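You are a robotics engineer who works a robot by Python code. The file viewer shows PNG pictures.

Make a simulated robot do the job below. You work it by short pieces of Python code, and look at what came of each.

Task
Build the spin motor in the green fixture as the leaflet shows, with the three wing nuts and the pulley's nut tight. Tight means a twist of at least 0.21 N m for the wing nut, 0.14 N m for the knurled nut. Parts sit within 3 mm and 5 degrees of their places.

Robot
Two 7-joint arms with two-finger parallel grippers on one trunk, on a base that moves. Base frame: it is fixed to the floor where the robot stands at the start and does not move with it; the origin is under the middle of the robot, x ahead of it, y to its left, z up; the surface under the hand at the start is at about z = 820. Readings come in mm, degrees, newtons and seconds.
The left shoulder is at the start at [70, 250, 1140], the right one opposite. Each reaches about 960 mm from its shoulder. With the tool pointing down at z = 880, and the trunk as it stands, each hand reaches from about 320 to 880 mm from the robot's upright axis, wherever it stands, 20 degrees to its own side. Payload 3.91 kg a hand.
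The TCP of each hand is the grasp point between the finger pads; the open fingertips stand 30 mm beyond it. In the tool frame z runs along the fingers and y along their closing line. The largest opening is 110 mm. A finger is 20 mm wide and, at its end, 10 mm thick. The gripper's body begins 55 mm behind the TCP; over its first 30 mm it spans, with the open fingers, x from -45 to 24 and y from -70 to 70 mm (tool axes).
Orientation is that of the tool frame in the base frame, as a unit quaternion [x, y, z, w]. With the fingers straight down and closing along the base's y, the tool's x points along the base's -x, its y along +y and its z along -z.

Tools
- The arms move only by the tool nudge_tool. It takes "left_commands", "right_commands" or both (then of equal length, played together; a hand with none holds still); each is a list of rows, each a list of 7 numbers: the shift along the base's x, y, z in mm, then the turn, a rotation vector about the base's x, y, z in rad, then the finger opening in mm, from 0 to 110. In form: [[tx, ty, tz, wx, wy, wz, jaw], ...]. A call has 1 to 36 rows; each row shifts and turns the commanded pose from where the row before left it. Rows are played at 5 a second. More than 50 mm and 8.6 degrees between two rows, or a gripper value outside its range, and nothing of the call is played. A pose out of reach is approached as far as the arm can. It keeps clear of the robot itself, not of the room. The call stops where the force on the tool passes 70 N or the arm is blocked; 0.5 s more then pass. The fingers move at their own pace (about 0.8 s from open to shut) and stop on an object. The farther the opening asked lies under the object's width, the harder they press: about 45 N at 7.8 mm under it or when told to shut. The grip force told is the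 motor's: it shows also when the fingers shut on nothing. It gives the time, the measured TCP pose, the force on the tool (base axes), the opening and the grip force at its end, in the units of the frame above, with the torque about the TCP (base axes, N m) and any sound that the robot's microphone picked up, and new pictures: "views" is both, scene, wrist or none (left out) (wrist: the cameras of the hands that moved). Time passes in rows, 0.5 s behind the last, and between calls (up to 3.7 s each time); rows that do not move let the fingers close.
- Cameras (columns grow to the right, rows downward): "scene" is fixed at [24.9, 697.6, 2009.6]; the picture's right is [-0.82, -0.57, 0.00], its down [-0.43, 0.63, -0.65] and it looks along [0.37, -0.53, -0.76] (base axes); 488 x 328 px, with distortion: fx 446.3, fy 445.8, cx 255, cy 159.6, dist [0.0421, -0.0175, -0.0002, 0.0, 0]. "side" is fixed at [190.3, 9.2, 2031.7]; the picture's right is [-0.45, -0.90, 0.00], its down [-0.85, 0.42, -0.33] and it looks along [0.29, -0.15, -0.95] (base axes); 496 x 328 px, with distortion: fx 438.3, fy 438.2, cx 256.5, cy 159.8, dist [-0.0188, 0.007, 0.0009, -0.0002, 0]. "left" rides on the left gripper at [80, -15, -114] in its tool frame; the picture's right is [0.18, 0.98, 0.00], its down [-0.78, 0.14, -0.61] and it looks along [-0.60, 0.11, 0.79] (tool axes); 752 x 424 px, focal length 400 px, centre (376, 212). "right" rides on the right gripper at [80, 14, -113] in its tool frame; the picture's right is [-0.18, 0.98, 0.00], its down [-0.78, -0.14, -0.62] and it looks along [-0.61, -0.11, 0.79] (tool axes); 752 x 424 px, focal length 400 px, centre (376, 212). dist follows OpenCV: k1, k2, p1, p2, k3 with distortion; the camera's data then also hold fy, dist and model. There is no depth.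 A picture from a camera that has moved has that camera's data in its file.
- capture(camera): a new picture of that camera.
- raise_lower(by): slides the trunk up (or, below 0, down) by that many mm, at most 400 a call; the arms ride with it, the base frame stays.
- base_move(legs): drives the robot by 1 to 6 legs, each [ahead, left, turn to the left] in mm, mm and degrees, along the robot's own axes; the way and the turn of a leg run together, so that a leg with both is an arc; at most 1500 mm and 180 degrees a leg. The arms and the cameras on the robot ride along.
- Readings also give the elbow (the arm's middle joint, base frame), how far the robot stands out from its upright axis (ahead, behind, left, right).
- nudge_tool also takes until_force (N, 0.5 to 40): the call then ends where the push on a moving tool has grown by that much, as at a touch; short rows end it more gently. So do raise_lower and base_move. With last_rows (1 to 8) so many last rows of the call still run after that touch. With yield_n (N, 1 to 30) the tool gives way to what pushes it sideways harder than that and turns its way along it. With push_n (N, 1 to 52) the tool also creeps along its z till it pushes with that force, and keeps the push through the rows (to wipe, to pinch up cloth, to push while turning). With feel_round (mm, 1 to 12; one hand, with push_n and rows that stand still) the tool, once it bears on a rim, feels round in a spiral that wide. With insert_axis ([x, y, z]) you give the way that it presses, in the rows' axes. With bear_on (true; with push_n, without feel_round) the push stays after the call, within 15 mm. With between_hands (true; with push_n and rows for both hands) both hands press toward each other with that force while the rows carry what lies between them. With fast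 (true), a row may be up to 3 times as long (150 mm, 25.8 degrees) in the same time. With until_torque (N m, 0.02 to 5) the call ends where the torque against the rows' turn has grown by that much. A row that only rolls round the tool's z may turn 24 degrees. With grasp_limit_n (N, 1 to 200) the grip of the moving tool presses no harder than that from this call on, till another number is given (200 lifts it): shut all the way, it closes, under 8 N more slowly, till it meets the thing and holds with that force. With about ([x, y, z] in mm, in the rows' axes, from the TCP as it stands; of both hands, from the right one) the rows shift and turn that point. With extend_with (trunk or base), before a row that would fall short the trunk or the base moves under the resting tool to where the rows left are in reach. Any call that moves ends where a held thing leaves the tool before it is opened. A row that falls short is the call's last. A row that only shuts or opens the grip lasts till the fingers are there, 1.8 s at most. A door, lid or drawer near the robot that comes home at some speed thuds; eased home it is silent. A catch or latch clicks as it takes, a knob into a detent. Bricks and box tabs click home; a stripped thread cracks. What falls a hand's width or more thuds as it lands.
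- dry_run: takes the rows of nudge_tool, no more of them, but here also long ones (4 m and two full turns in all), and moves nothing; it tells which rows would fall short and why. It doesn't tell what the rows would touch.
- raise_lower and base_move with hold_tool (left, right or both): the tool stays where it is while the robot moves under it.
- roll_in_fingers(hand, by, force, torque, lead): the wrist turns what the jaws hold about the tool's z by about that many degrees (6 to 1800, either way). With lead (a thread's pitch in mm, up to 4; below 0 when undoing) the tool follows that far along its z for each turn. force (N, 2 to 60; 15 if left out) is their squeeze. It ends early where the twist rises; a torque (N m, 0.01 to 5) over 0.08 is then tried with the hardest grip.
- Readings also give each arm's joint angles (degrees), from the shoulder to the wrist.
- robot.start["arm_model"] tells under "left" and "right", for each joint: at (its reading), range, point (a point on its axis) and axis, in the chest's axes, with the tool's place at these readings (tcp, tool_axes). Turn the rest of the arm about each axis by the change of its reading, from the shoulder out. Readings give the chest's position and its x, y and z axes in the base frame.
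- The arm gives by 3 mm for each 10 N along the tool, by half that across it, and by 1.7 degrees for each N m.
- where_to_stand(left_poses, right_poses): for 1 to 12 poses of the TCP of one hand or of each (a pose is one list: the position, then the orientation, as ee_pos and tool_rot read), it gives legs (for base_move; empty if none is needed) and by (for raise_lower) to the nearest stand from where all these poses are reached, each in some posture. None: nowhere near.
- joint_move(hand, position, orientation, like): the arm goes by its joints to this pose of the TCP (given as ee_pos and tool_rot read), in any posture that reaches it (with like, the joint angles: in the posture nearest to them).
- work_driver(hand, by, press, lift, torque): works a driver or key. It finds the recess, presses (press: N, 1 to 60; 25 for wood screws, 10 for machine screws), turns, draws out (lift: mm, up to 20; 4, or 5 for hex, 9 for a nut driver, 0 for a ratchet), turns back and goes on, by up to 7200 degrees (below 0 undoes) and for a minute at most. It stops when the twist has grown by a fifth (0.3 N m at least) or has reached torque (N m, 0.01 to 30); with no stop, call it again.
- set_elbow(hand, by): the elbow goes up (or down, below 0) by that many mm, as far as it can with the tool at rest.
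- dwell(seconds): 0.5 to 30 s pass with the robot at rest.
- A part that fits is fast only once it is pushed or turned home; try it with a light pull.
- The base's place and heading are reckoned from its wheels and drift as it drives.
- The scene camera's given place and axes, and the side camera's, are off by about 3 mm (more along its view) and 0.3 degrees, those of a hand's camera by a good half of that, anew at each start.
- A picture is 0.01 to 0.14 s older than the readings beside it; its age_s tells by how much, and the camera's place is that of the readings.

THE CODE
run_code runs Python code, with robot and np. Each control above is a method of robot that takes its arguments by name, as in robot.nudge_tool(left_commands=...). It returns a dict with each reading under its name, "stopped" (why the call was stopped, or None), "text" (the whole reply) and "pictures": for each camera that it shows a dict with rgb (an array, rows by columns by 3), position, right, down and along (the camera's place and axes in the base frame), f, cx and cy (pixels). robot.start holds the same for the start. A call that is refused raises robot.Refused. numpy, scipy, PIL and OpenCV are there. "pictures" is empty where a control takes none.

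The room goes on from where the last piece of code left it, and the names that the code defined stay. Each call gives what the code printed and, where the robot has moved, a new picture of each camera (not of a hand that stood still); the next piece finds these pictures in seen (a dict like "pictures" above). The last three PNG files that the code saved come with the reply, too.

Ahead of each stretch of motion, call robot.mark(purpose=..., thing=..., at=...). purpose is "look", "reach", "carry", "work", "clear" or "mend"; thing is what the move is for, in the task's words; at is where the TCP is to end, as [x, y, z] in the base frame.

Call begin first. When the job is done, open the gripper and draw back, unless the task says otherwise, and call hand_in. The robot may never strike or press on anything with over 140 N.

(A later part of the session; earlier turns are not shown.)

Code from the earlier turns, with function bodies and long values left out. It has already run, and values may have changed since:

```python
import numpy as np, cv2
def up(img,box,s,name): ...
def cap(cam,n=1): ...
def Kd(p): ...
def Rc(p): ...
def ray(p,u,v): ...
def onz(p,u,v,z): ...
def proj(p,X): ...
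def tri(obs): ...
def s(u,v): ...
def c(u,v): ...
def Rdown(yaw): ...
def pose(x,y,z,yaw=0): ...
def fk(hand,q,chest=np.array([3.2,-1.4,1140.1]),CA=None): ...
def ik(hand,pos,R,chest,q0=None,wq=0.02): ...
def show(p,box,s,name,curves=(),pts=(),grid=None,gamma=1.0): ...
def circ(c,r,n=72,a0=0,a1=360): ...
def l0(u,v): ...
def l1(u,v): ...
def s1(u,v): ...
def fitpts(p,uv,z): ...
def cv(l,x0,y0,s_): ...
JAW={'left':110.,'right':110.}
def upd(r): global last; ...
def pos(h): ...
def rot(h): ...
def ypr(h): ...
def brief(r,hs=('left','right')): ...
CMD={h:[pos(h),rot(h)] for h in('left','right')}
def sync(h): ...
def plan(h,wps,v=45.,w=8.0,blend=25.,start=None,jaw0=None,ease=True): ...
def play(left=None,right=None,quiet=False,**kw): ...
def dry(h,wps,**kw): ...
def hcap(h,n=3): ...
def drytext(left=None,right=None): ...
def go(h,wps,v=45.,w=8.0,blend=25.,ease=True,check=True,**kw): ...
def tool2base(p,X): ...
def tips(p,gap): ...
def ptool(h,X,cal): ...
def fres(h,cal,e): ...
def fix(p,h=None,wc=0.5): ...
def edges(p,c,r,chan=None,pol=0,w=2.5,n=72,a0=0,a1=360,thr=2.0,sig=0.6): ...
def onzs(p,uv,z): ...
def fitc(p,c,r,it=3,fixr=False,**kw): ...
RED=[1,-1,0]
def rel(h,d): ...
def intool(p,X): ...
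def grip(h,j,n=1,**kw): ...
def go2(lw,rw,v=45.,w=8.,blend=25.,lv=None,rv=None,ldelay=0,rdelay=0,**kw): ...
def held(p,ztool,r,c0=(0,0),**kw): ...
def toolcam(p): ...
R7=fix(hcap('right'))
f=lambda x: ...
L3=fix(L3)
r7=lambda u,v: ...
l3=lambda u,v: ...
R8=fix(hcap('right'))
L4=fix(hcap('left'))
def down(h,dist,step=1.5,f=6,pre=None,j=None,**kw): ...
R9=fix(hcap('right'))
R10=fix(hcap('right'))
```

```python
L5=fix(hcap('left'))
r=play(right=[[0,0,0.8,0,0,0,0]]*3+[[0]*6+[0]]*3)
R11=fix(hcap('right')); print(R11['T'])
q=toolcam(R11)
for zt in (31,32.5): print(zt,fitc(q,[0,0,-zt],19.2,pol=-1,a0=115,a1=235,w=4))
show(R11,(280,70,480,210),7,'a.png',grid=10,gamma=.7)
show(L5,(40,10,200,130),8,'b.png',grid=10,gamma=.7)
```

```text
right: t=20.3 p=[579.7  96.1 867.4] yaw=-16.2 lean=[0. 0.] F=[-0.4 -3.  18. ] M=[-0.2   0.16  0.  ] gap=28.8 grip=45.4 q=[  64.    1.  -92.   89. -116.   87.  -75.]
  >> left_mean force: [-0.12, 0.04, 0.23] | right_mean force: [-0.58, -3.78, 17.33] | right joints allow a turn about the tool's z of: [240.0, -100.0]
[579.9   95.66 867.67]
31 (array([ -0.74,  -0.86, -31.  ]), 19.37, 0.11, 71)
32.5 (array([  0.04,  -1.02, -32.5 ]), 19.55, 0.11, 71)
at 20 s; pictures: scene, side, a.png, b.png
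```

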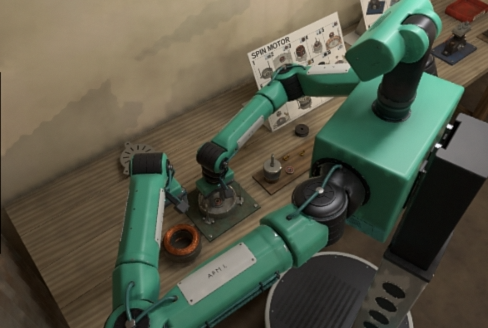

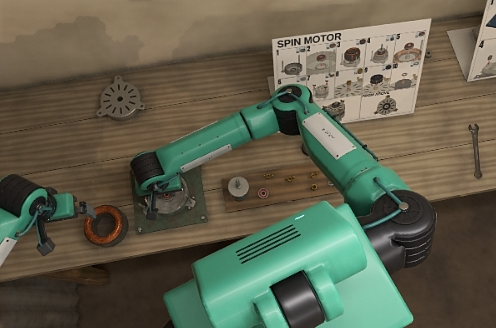

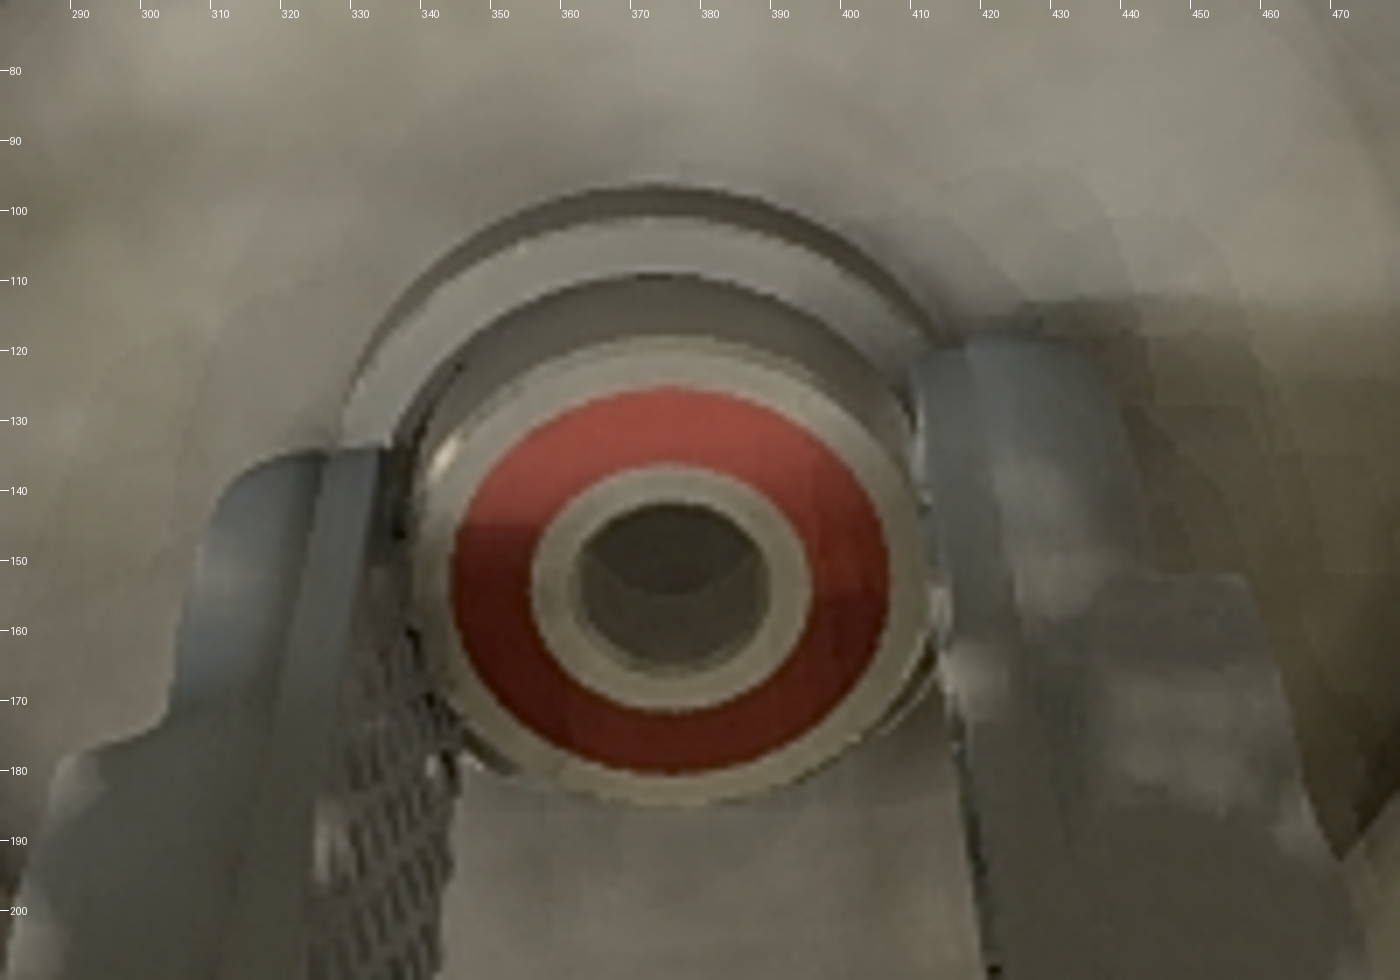

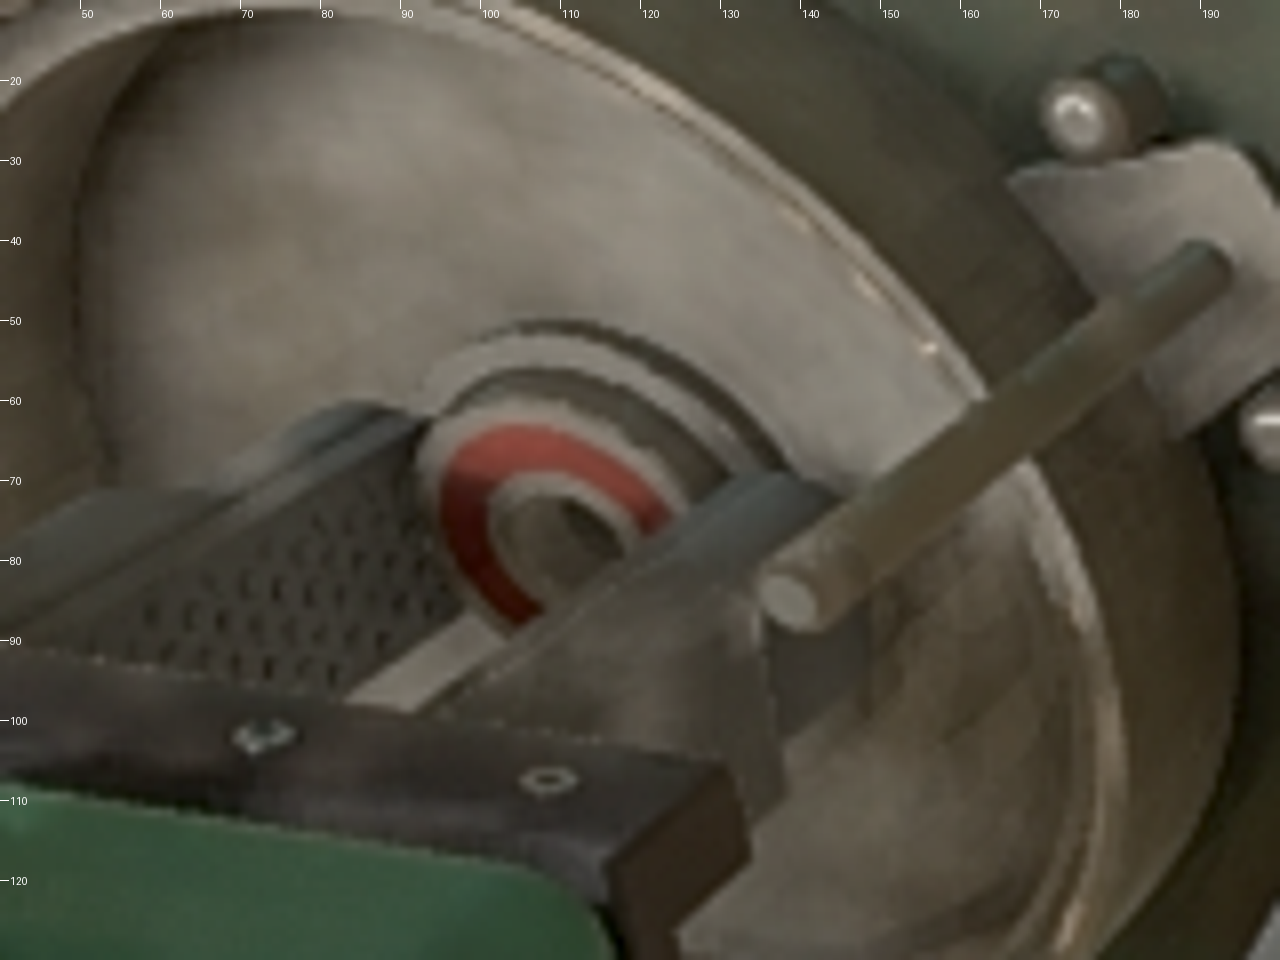

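```python
r=play(right=[[0,0,1.7,0,0,0,0]]*4+[[0]*6+[0]]*3)
R11=fix(hcap('right')); print(R11['T'])
q=toolcam(R11)
for zt in (31,32.5): print(zt,fitc(q,[0,0,-zt],19.2,pol=-1,a0=115,a1=235,w=4))
show(R11,(280,70,480,210),7,'a.png',grid=10,gamma=.7)
```

```text
right: t=21.8 p=[579.7  96.  867.4] yaw=-16.2 lean=[0. 0.] F=[-1.1 -0.2  3.6] M=[-0.09  0.06 -0.03] gap=28.4 grip=45.0 q=[  64.    1.  -92.   89. -116.   87.  -74.]
  >> left_mean force: [0.21, 0.14, -0.09] | right_mean force: [0.03, -1.34, 3.9] | right joints allow a turn about the tool's z of: [240.0, -100.0]
[579.93  95.61 867.68]
31 (array([ -1.01,  -0.89, -31.  ]), 19.13, 0.11, 71)
32.5 (array([ -0.2 ,  -1.04, -32.5 ]), 19.34, 0.11, 71)
at 22 s; pictures: scene, side, a.png
```

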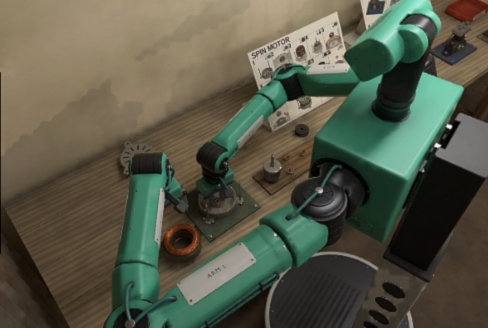

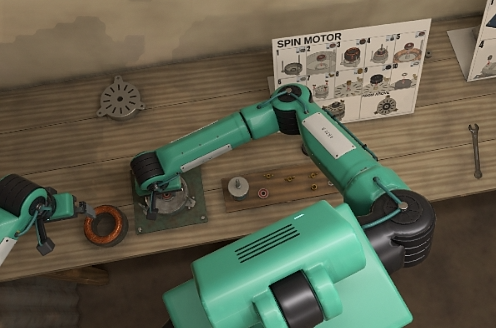

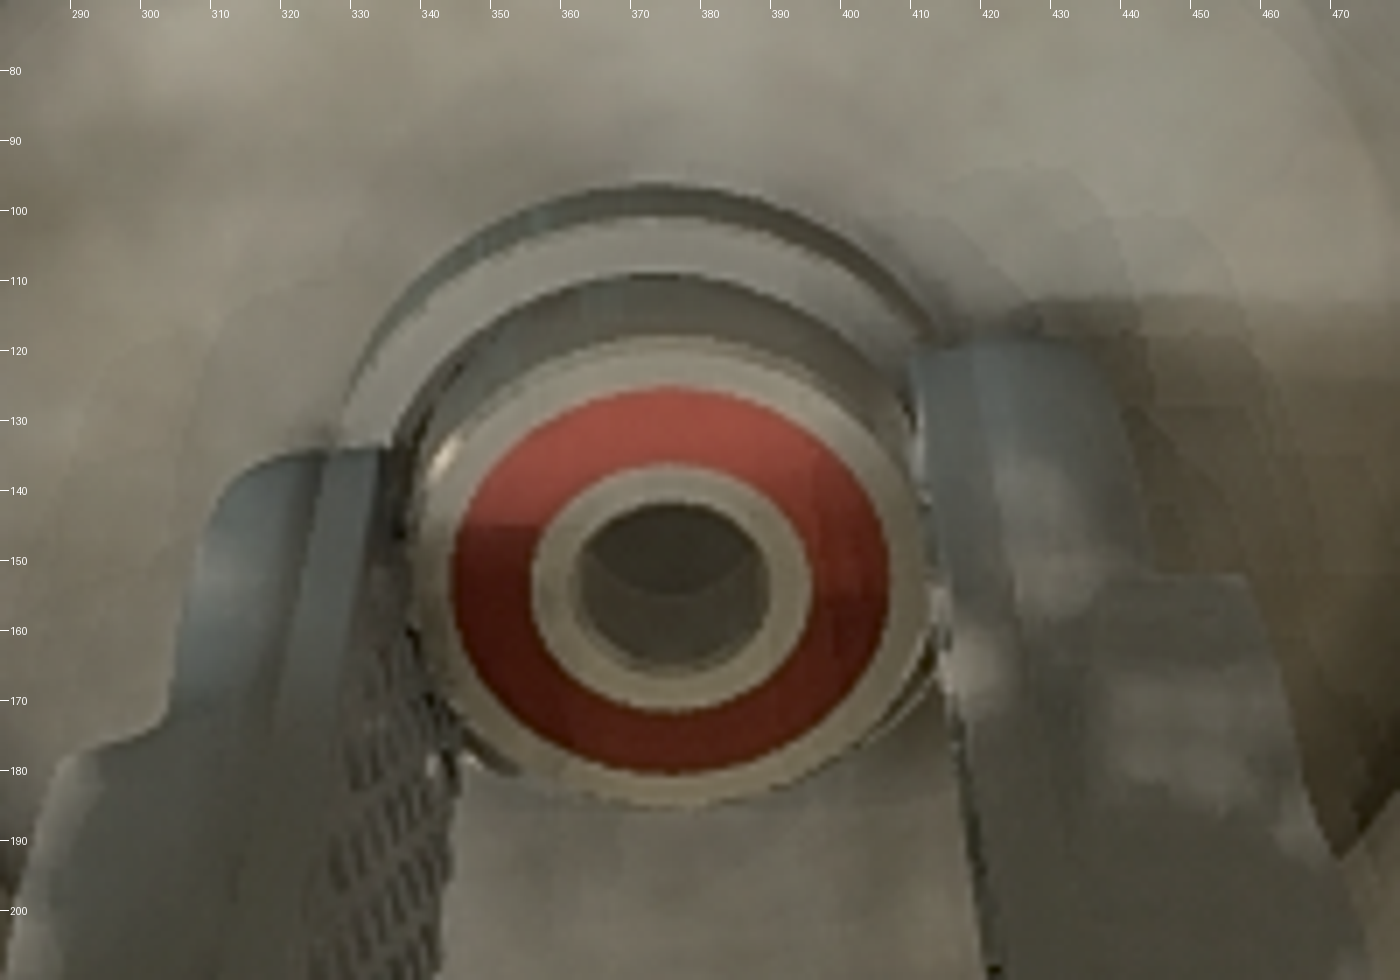

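```python
r=play(right=[[0,0,1.75,0,0,0,0]]*2+[[0]*6+[0]]*3)
R12=fix(hcap('right')); print(R12['T'])
q=toolcam(R12)
for zt in (31,32.5): print(zt,fitc(q,[0,0,-zt],19.2,pol=-1,a0=115,a1=235,w=4))
show(R12,(280,70,480,210),7,'a.png',grid=10,gamma=.7)
```

```text
right: t=22.9 p=[580.8  96.5 870.2] yaw=-16.1 lean=[0.15 0.21] F=[-0.3 -0.2 -0.8] M=[-0.02  0.05 -0.03] gap=28.5 grip=44.3 q=[  65.    1.  -92.   90. -116.   87.  -74.]
  >> left_mean force: [-0.04, -0.01, -0.2] | right_mean force: [-0.31, 0.37, -0.06] | right joints allow a turn about the tool's z of: [240.0, -100.0]
[580.89  96.39 869.86]
31 (array([ -2.08,  -0.91, -31.  ]), 19.11, 0.11, 72)
32.5 (array([ -1.3 ,  -1.07, -32.5 ]), 19.3, 0.14, 72)
at 23 s; pictures: scene, side, a.png
```

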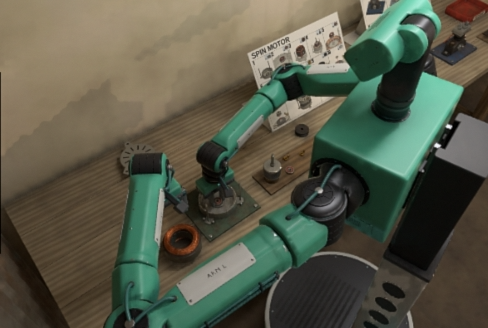

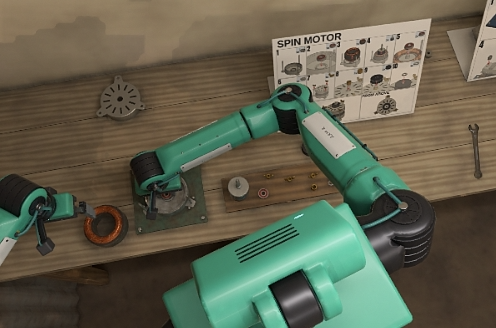

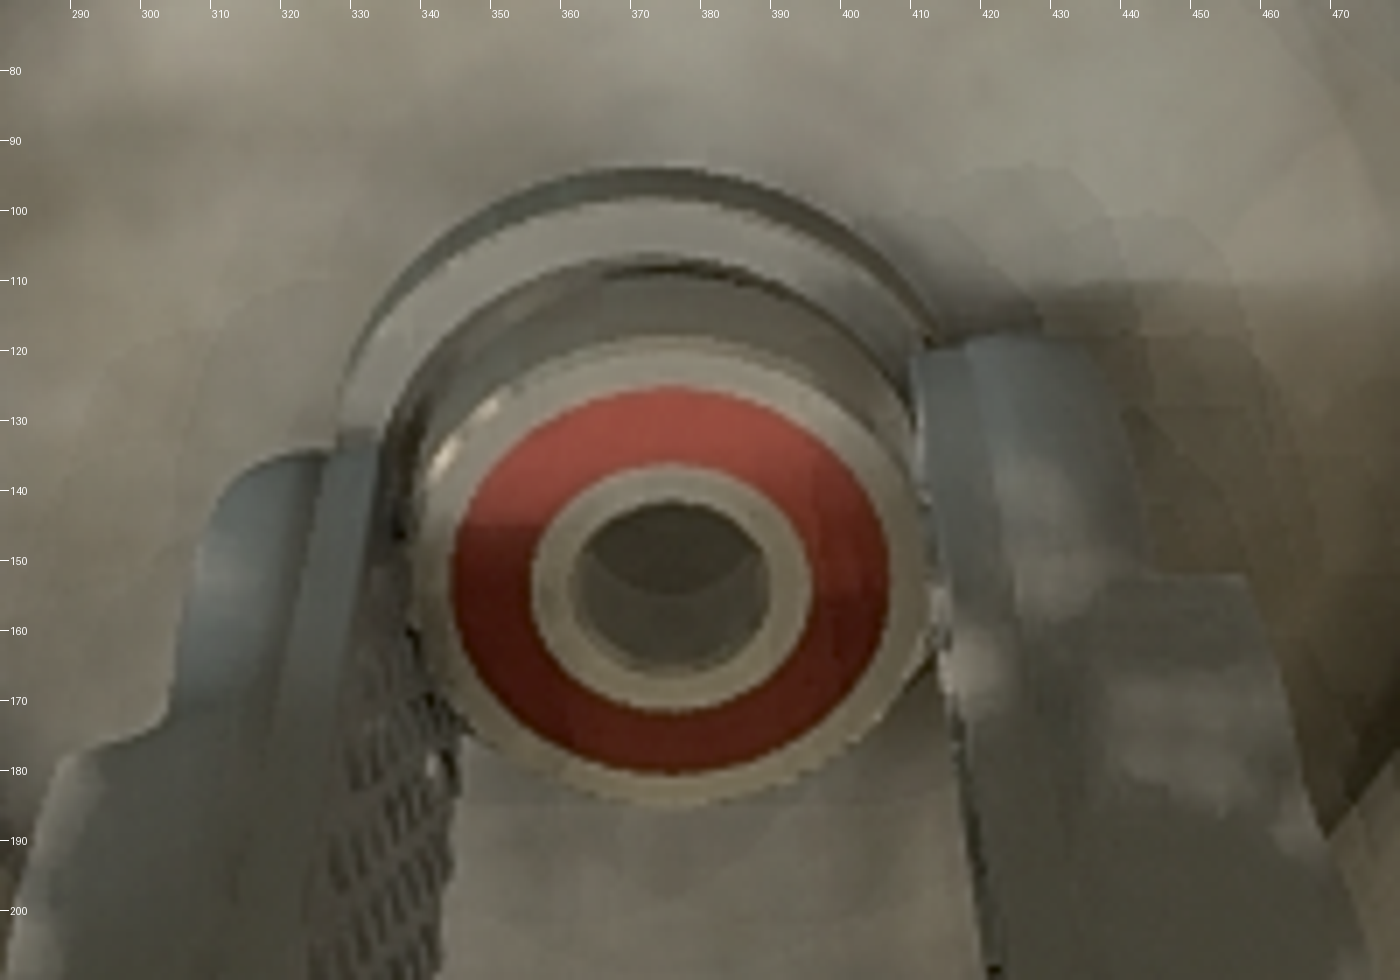

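```python
zb=R10['T'][2]-25.5
bl=fitc(L5,onz(L5,110,76.5,zb),12.52,chan=RED,pol=-1,a0=130,a1=330,fixr=True,w=4); br=fitc(R10,[579.9,95.6,zb],12.52,chan=RED,pol=-1,fixr=True)
print(bl,br)
for h in (4,5,6,7,8,9):
    rr=19.25*(1+(h-6)/150)
    cl=onz(L5,115.5,74.5,zb-h)
    a=fitc(L5,cl,rr,pol=-1,a0=95,a1=215,fixr=True,w=3); b=fitc(R10,[579.9,95,zb-h],rr,pol=-1,a0=105,a1=225,fixr=True,w=3)
    print(h,'left',(a[0]-bl[0])[:2],a[2:],'right',(b[0]-br[0])[:2],b[2:])
show(L5,(70,35,160,105),14,'b.png',curves=[circ(bl[0],12.52),circ(a[0],rr,a0=95,a1=215)],grid=10,gamma=.7)
```

```text
(array([578.97,  95.39, 842.17]), 12.52, 0.31, 65) (array([579.77,  95.5 , 842.17]), 12.52, 0.08, 72)
4 left [-0.8   2.08] (0.33, 72) right [-1.72 -0.05] (0.11, 72)
5 left [-0.44  1.35] (0.33, 72) right [-1.24 -0.29] (0.11, 72)
6 left [-0.08  0.62] (0.34, 72) right [-0.76 -0.54] (0.11, 72)
7 left [ 0.28 -0.09] (0.34, 72) right [-0.28 -0.79] (0.11, 72)
8 left [ 0.64 -0.8 ] (0.33, 72) right [ 0.21 -1.04] (0.11, 72)
9 left [ 0.99 -1.53] (0.34, 72) right [ 0.69 -1.29] (0.11, 72)
at 23 s; pictures: b.png
```

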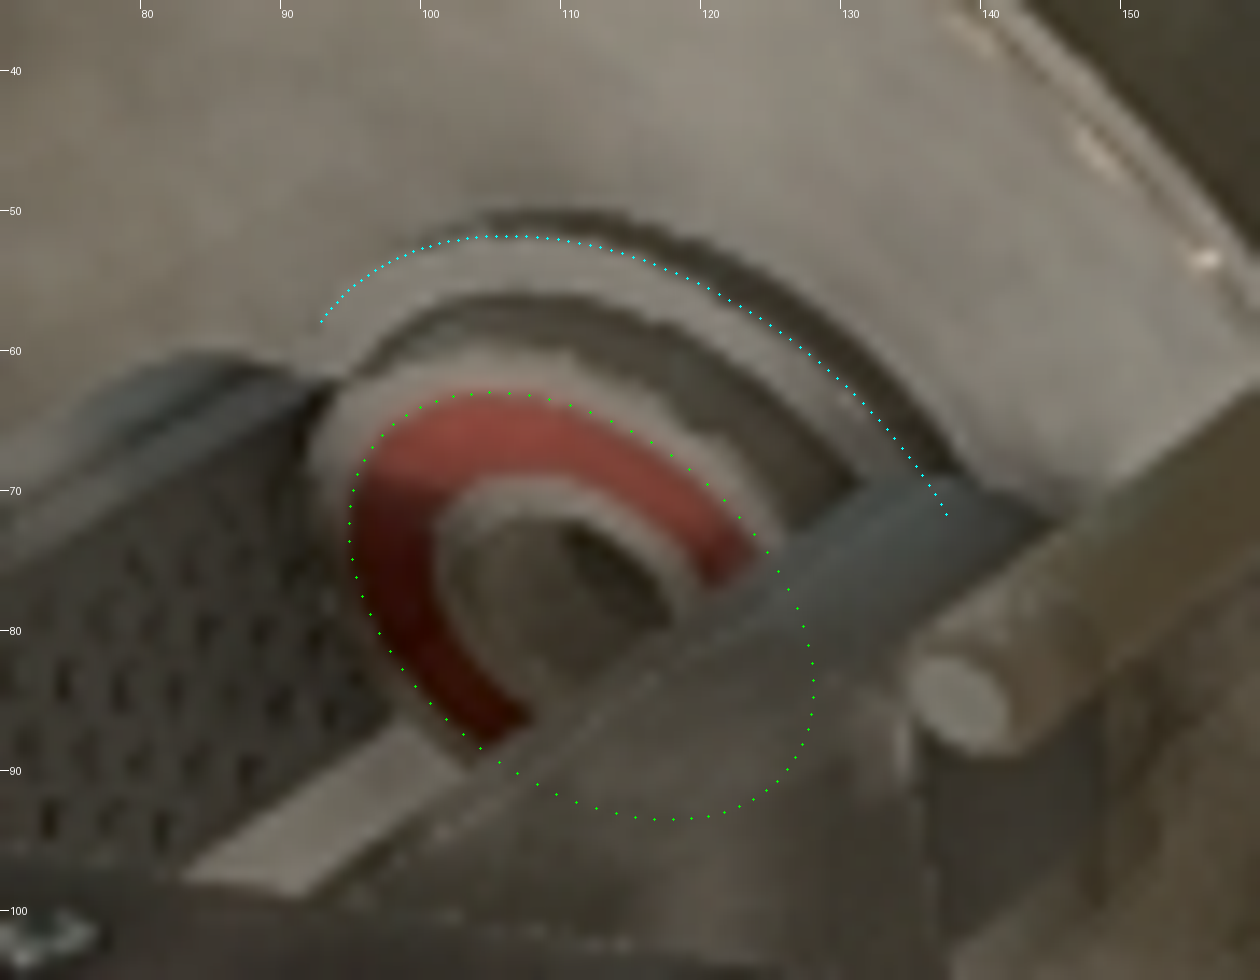

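```python
sync('right')
down('right',10,pre=[0.2,-1.4,0],f=10)
R13=fix(hcap('right')); L6=fix(hcap('left')); print(R13['T'])
def ringcheck(Rp,Lp,zb,hs):
    bl=fitc(Lp,[579,95,zb],12.52,chan=RED,pol=-1,a0=130,a1=330,fixr=True,w=5); br=fitc(Rp,[579.9,95,zb],12.52,chan=RED,pol=-1,fixr=True,w=5)
    for h in hs:
        a=fitc(Lp,onz(Lp,115.5,74.5,zb-h),19.5,pol=-1,a0=95,a1=215,fixr=True,w=3); b=fitc(Rp,[579.9,94.5,zb-h],19.5,pol=-1,a0=105,a1=225,fixr=True,w=4)
        print(h,'left',(a[0]-bl[0])[:2],a[2:],'right',(b[0]-br[0])[:2],b[2:])
ringcheck(R13,L6,R13['T'][2]-25.5,(4,5,6,7,8))
show(R13,(280,70,480,210),7,'a.png',grid=10,gamma=.7)
show(L6,(70,35,160,105),14,'b.png',grid=10,gamma=.7)
```

```text
right: t=24.8 p=[579.5  94.7 867.7] yaw=-16.0 lean=[0. 0.] F=[ 0.2 -0.3 -0.3] M=[-0.01  0.    0.  ] gap=28.5 grip=45.7 q=[  64.    1.  -92.   90. -116.   87.  -74.]
  >> right joints allow a turn about the tool's z of: [240.0, -100.0] | stopped in row 7 (right hand): the force on the tool changed by as much as was asked; the commanded pose now lies on the row's line, as far along as the tool got
  STOPPED: stopped in row 7 (right hand): the force on the tool changed by as much as was asked; the commanded pose now lies on the row's line, as far along as the tool got
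[579.41  94.22 868.04]
4 left [-0.49  3.08] (0.3, 72) right [-1.3   0.94] (0.15, 72)
5 left [-0.28  2.4 ] (0.3, 72) right [-0.97  0.73] (0.13, 72)
6 left [-0.06  1.72] (0.3, 72) right [-0.63  0.52] (0.13, 72)
7 left [0.15 1.05] (0.29, 72) right [-0.29  0.32] (0.11, 72)
8 left [0.38 0.39] (0.29, 72) right [0.05 0.14] (0.1, 72)
at 25 s; pictures: scene, side, a.png, b.png
```

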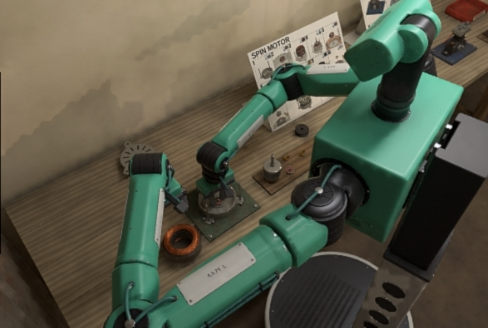

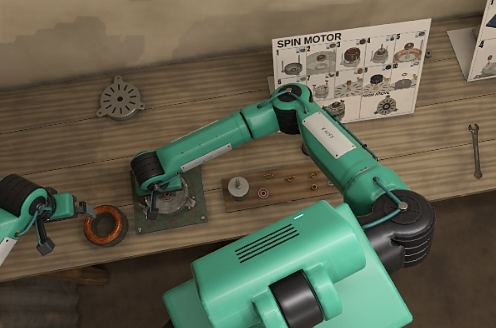

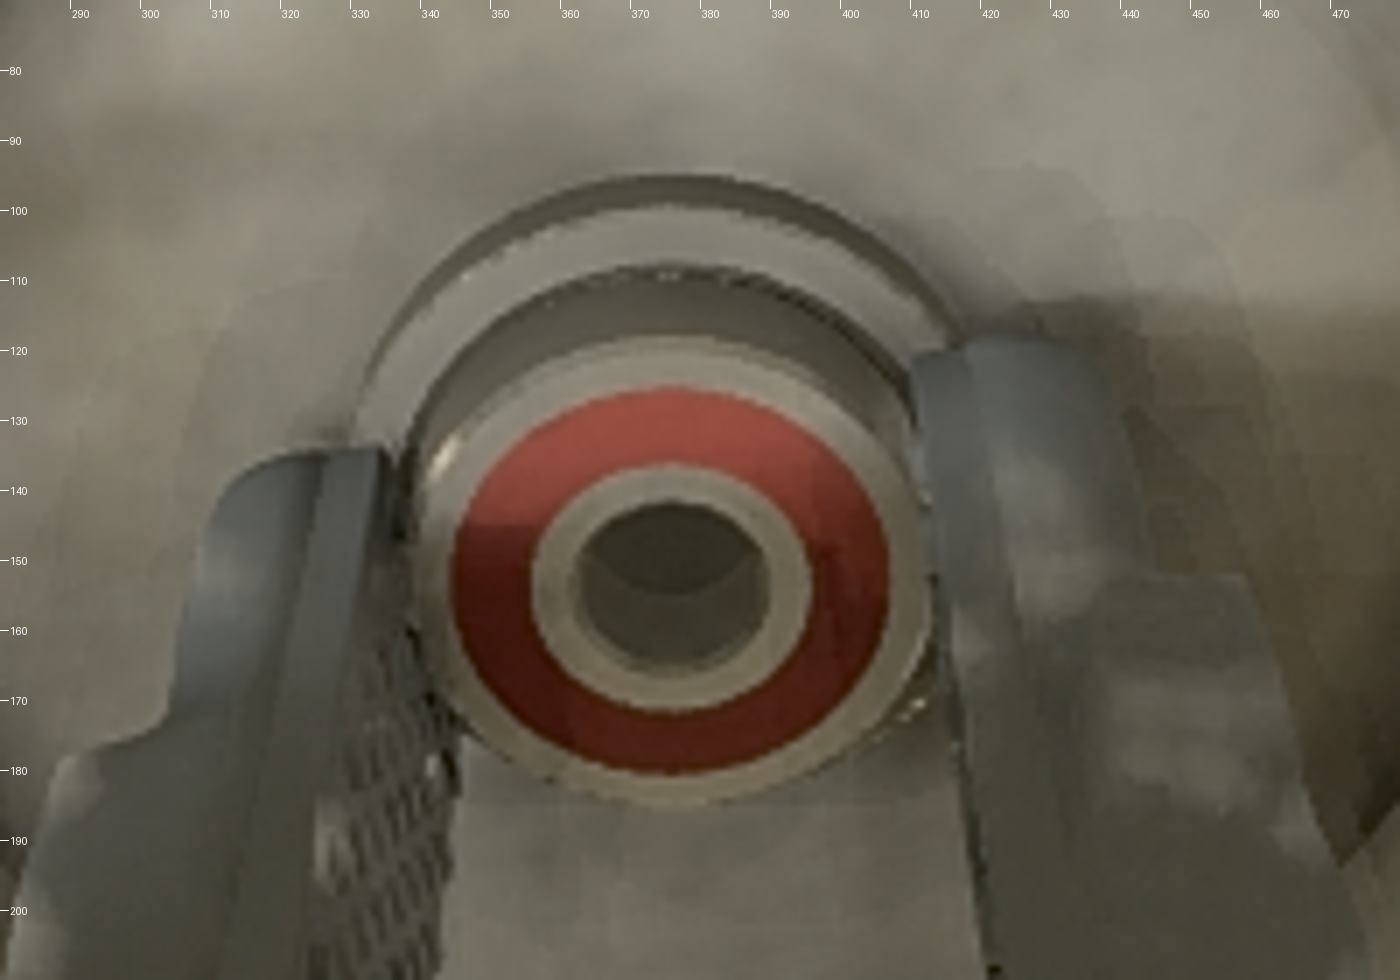

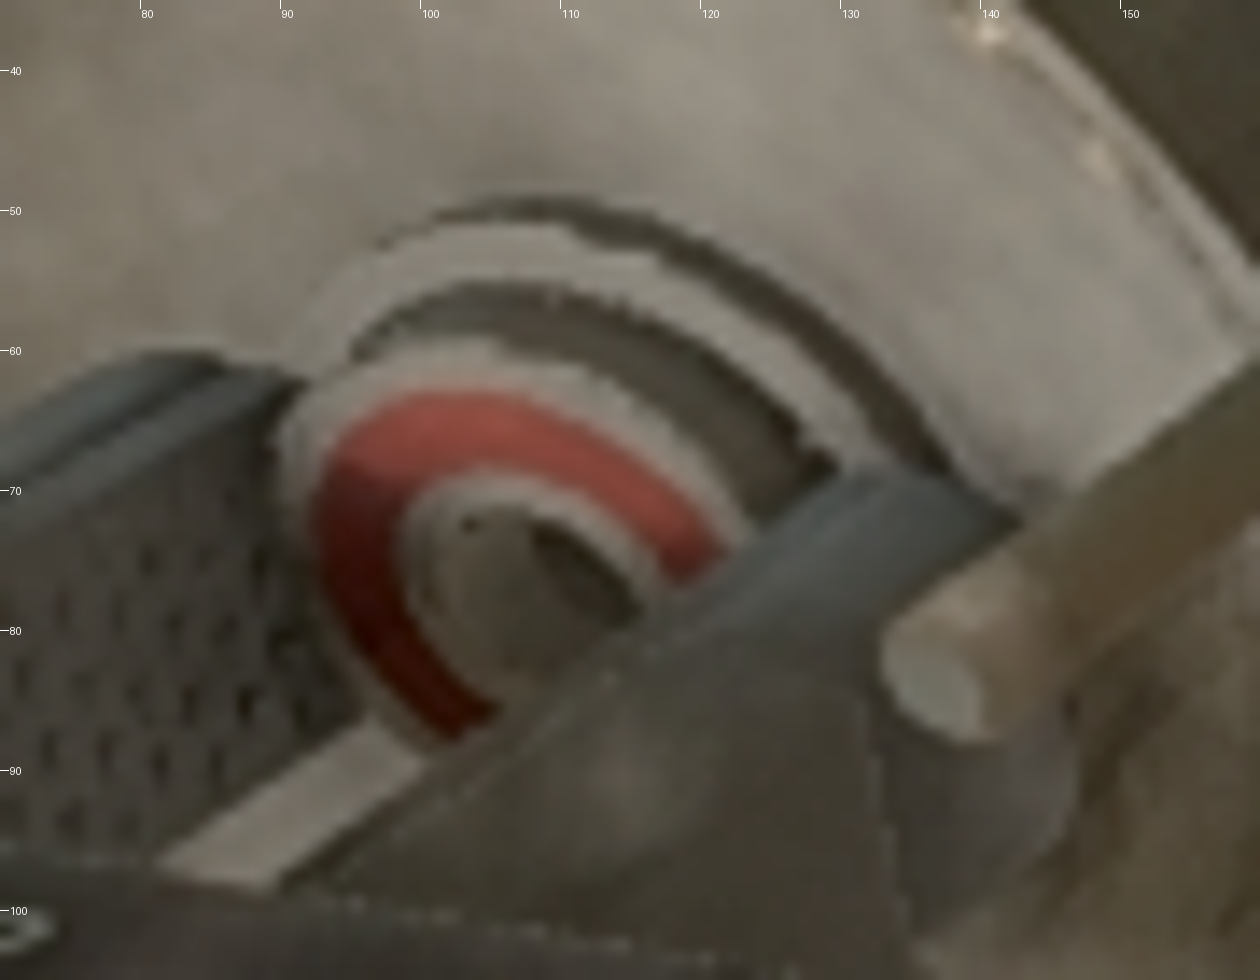

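```python
r=play(right=[[0]*6+[0]]*3,push_n=30,feel_round=2)
R14=fix(hcap('right')); L7=fix(hcap('left')); print(R14['T'])
print(held(R14,25.5,12.5,chan=RED,pol=-1,w=5))
ringcheck(R14,L7,R14['T'][2]-25.5,(4,5,6,7,8))
show(R14,(280,70,480,210),7,'a.png',grid=10,gamma=.7)
show(L7,(70,35,160,105),14,'b.png',grid=10,gamma=.7)
```

```text
right: t=41.8 p=[579.5  97.5 867.9] yaw=-16.8 lean=[-0.15 -0.21] F=[ 0.6 -3.7  8.3] M=[-0.01  0.03  0.04] gap=28.5 grip=45.1 q=[  66.    1.  -94.   89. -114.   86.  -73.]
  >> left_mean force: [0.01, -0.05, 0.0] | right_mean force: [0.27, -0.82, 7.77] | right joints allow a turn about the tool's z of: [250.0, -100.0] | the right tool went since the first touch: [-0.7, 1.7, 0.1]
[579.71  96.97 867.54]
(array([ 0.09, -0.2 , 25.5 ]), 12.52, 0.09, 72)
4 left [-0.25  1.89] (0.34, 71) right [-1.05 -0.18] (0.15, 70)
5 left [-0.03  1.23] (0.33, 71) right [-0.71 -0.41] (0.14, 70)
6 left [0.18 0.55] (0.33, 71) right [-0.38 -0.62] (0.13, 70)
7 left [ 0.39 -0.1 ] (0.36, 72) right [-0.05 -0.83] (0.13, 70)
8 left [ 0.62 -0.77] (0.35, 72) right [ 0.26 -1.06] (0.12, 70)
at 42 s; pictures: scene, side, a.png, b.png
```

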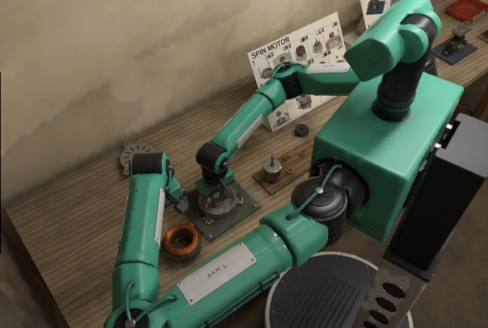

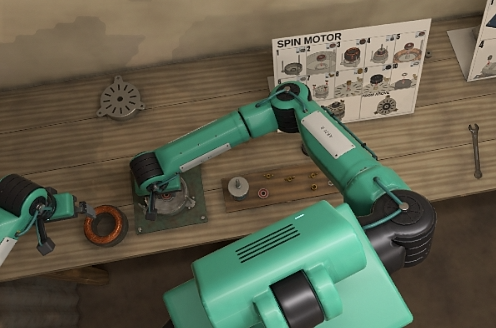

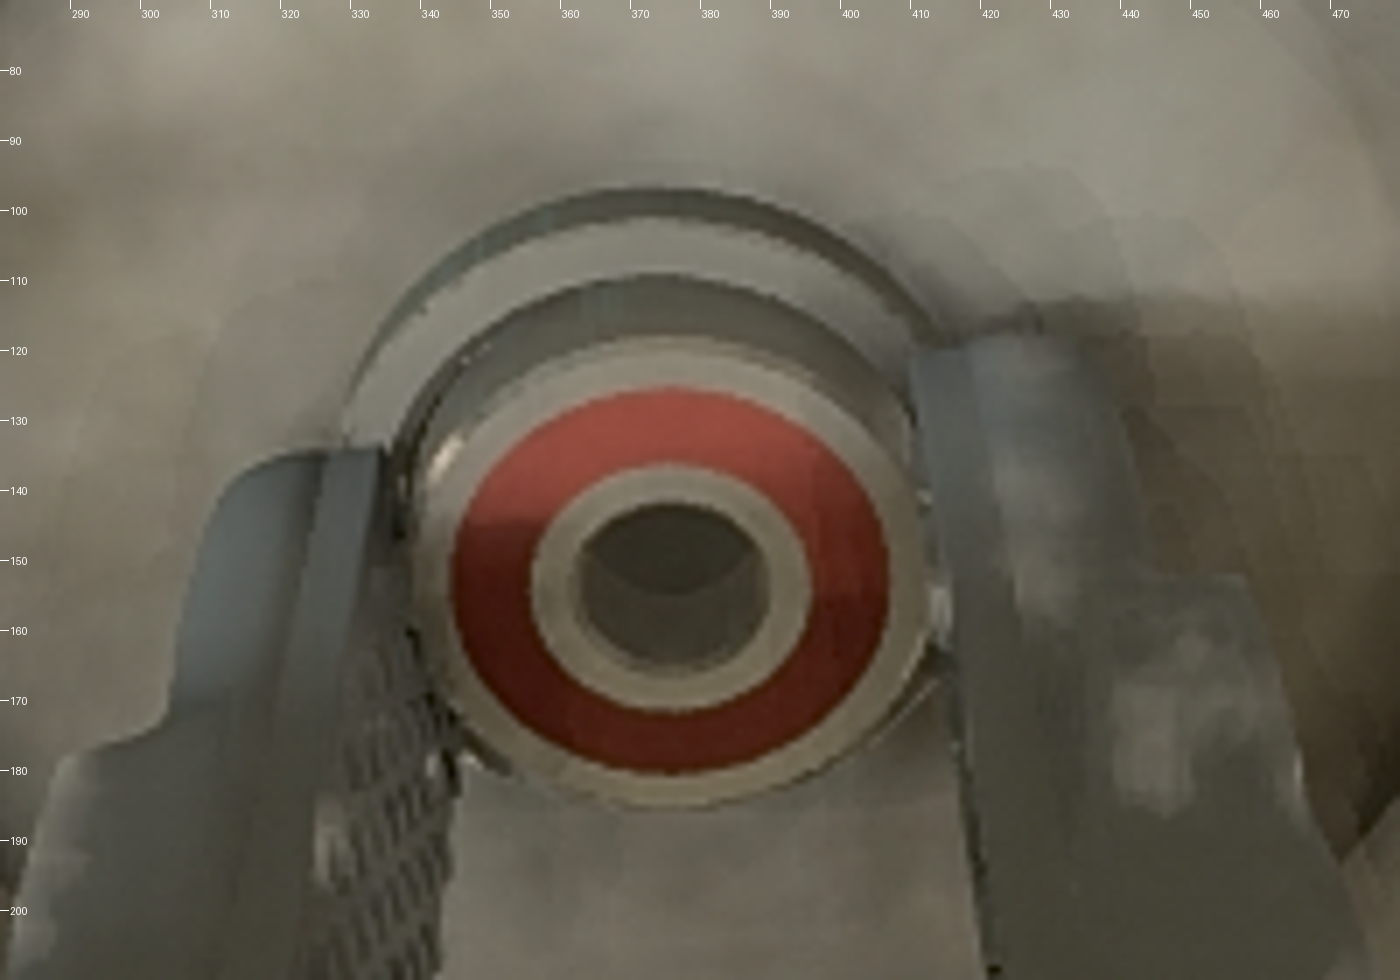

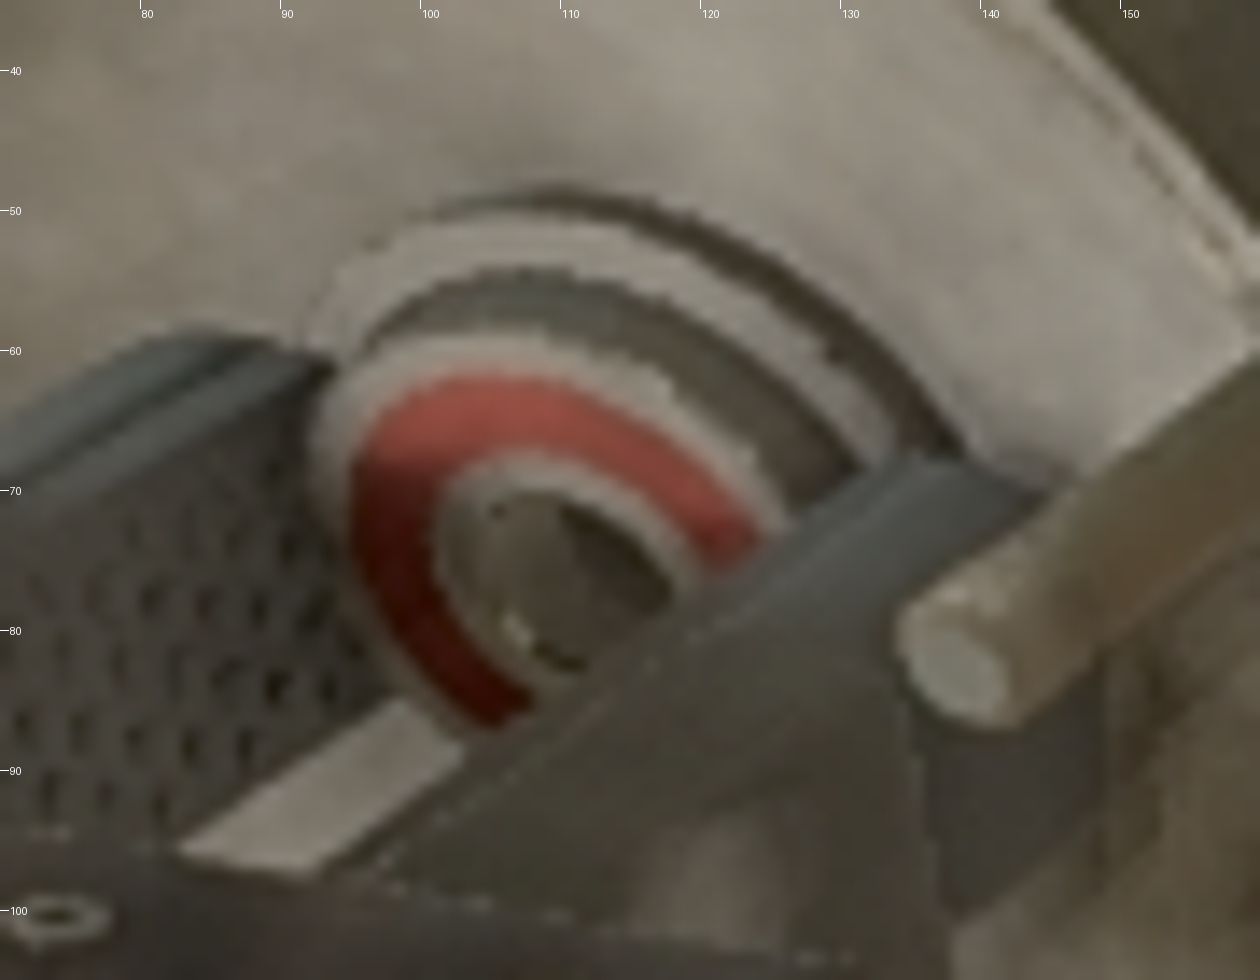

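```python
q=toolcam(R7)
for t in (8,9,10,11,12): print(t,proj(q,[-0.1-15,-0.2,-25.5-t]),proj(q,[-0.1-14.4,-0.2,-25.5-t]))
print('top',proj(q,[-15.1,-0.2,-25.5]),proj(q,[-15.1,-0.2,-26]),proj(q,[14.9,-0.2,-25.5]),proj(q,[-.1,14.8,-25.5]),proj(q,[-.1,-15.2,-25.5]))
print('bore',[proj(q,[-0.1+5.2,-0.2,-25.5-t])[0] for t in (0,8,9,10,11)])
show(R7,(335,30,420,190),10,'a.png',grid=5,gamma=.8,curves=[[tool2base(dict(tcp=R7['T'],R=R7['RT']),x) for x in circ([0.1,-.2,z],15,48)] for z in (25.5,34.5)])
show(L3,(80,42,145,102),18,'b.png',grid=5,gamma=.8)
```

```text
8 [[369.07 111.06]] [[369.35 112.47]]
9 [[369.1 110. ]] [[369.39 111.41]]
10 [[369.14 108.96]] [[369.42 110.36]]
11 [[369.18 107.93]] [[369.46 109.33]]
12 [[369.21 106.9 ]] [[369.49 108.3 ]]
top [[368.75 119.88]] [[368.77 119.31]] [[382.04 184.81]] [[413.04 148.35]] [[339.26 159.91]]
bore [array([378.02, 165.19]), array([377.97, 155.32]), array([377.96, 154.13]), array([377.96, 152.96]), array([377.95, 151.8 ])]
at 42 s; pictures: a.png, b.png
```

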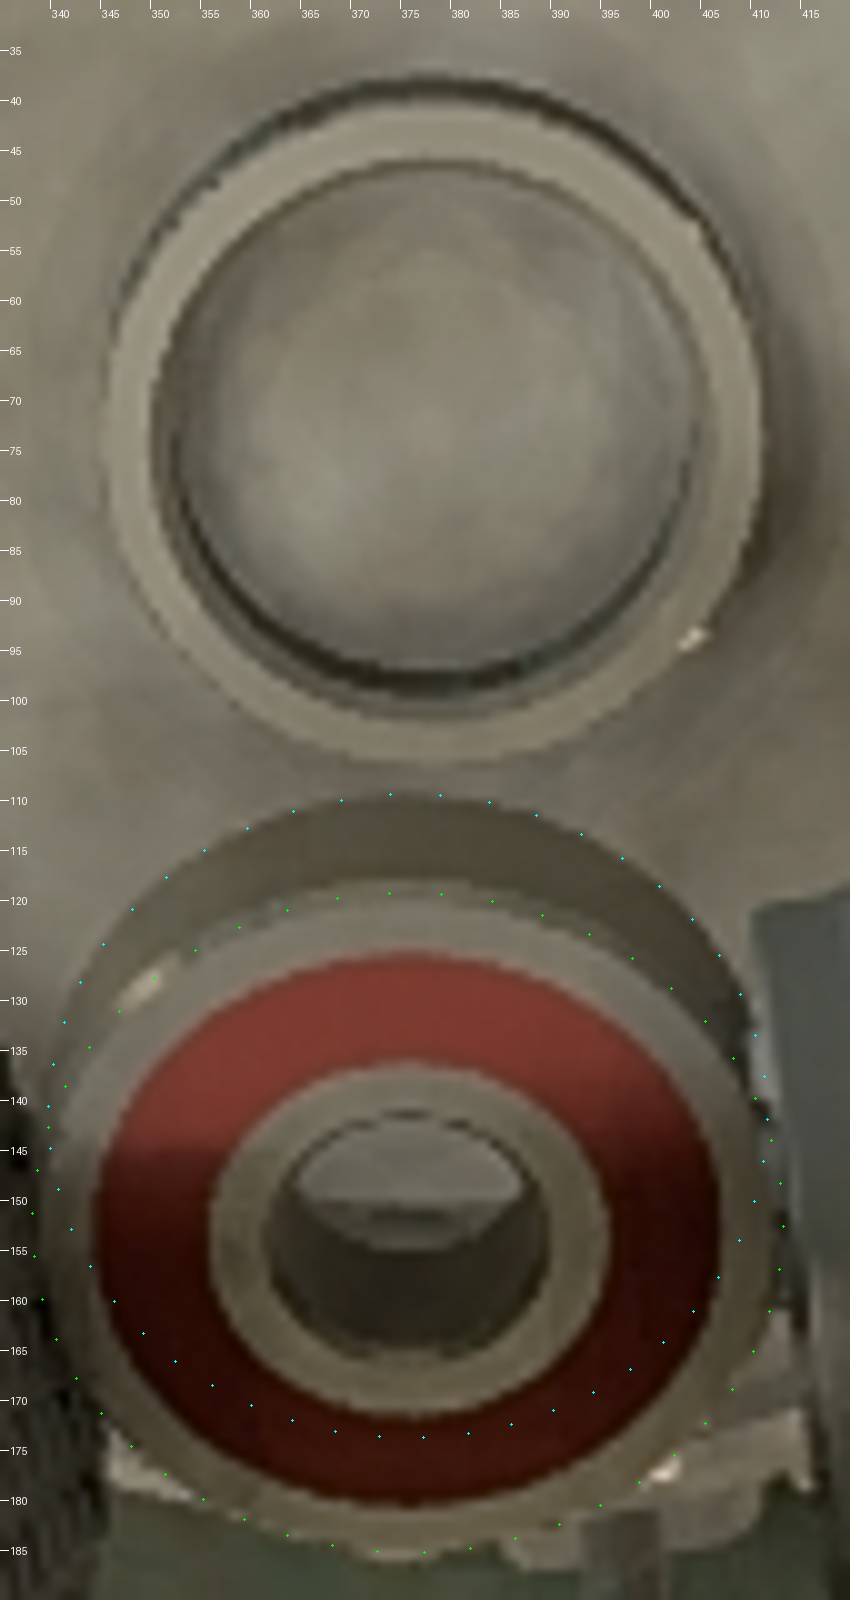

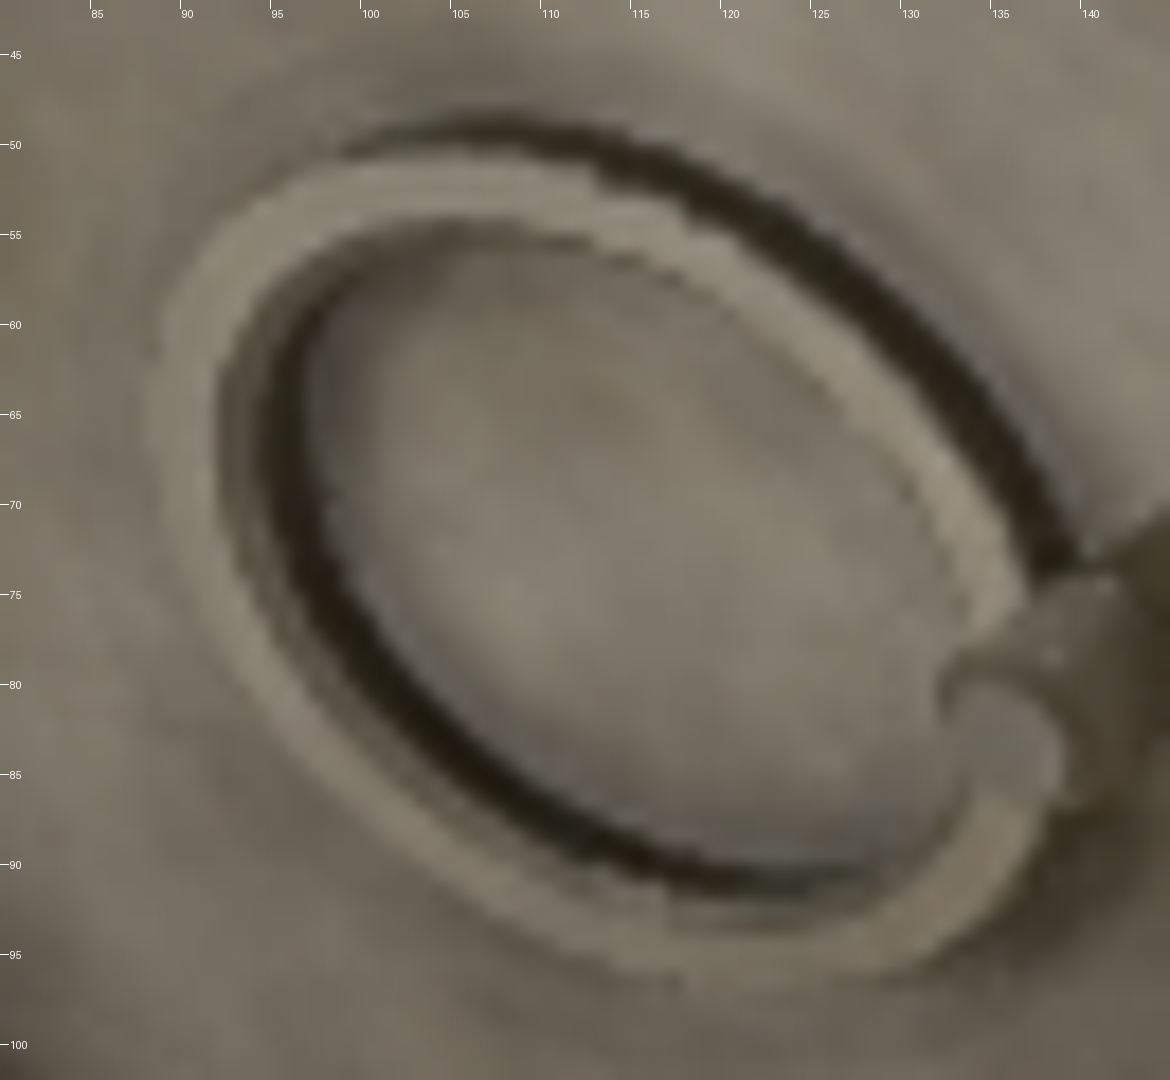

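```python
r=play(right=[[0.2,-0.9,2.0,0,0,0,0],[0.2,-0.8,1.5,0,0,0,0],[0]*6+[0]])
R15=fix(hcap('right'))
def ringR(Rp,h):
    zb=Rp['T'][2]-25.5
    br=fitc(Rp,[Rp['T'][0],Rp['T'][1],zb],12.52,chan=RED,pol=-1,fixr=True,w=5); b=fitc(Rp,[Rp['T'][0],Rp['T'][1],zb-h],19.5,pol=-1,a0=105,a1=225,fixr=True,w=4)
    return (b[0]-br[0])[:2],b[2:]
print(R15['T'],ringR(R15,8.5))
```

```text
right: t=42.5 p=[579.1  96.5 868.4] yaw=-16.0 lean=[-0.03 -0.23] F=[-0.7  0.4 -0.5] M=[-0.01 -0.05 -0.02] gap=28.5 grip=44.9 q=[  66.    1.  -94.   89. -114.   86.  -74.]
  >> right joints allow a turn about the tool's z of: [260.0, -100.0]
[579.19  96.29 868.09] (array([ 0.45, -1.15]), (0.13, 72))
at 43 s; pictures: scene, side
```

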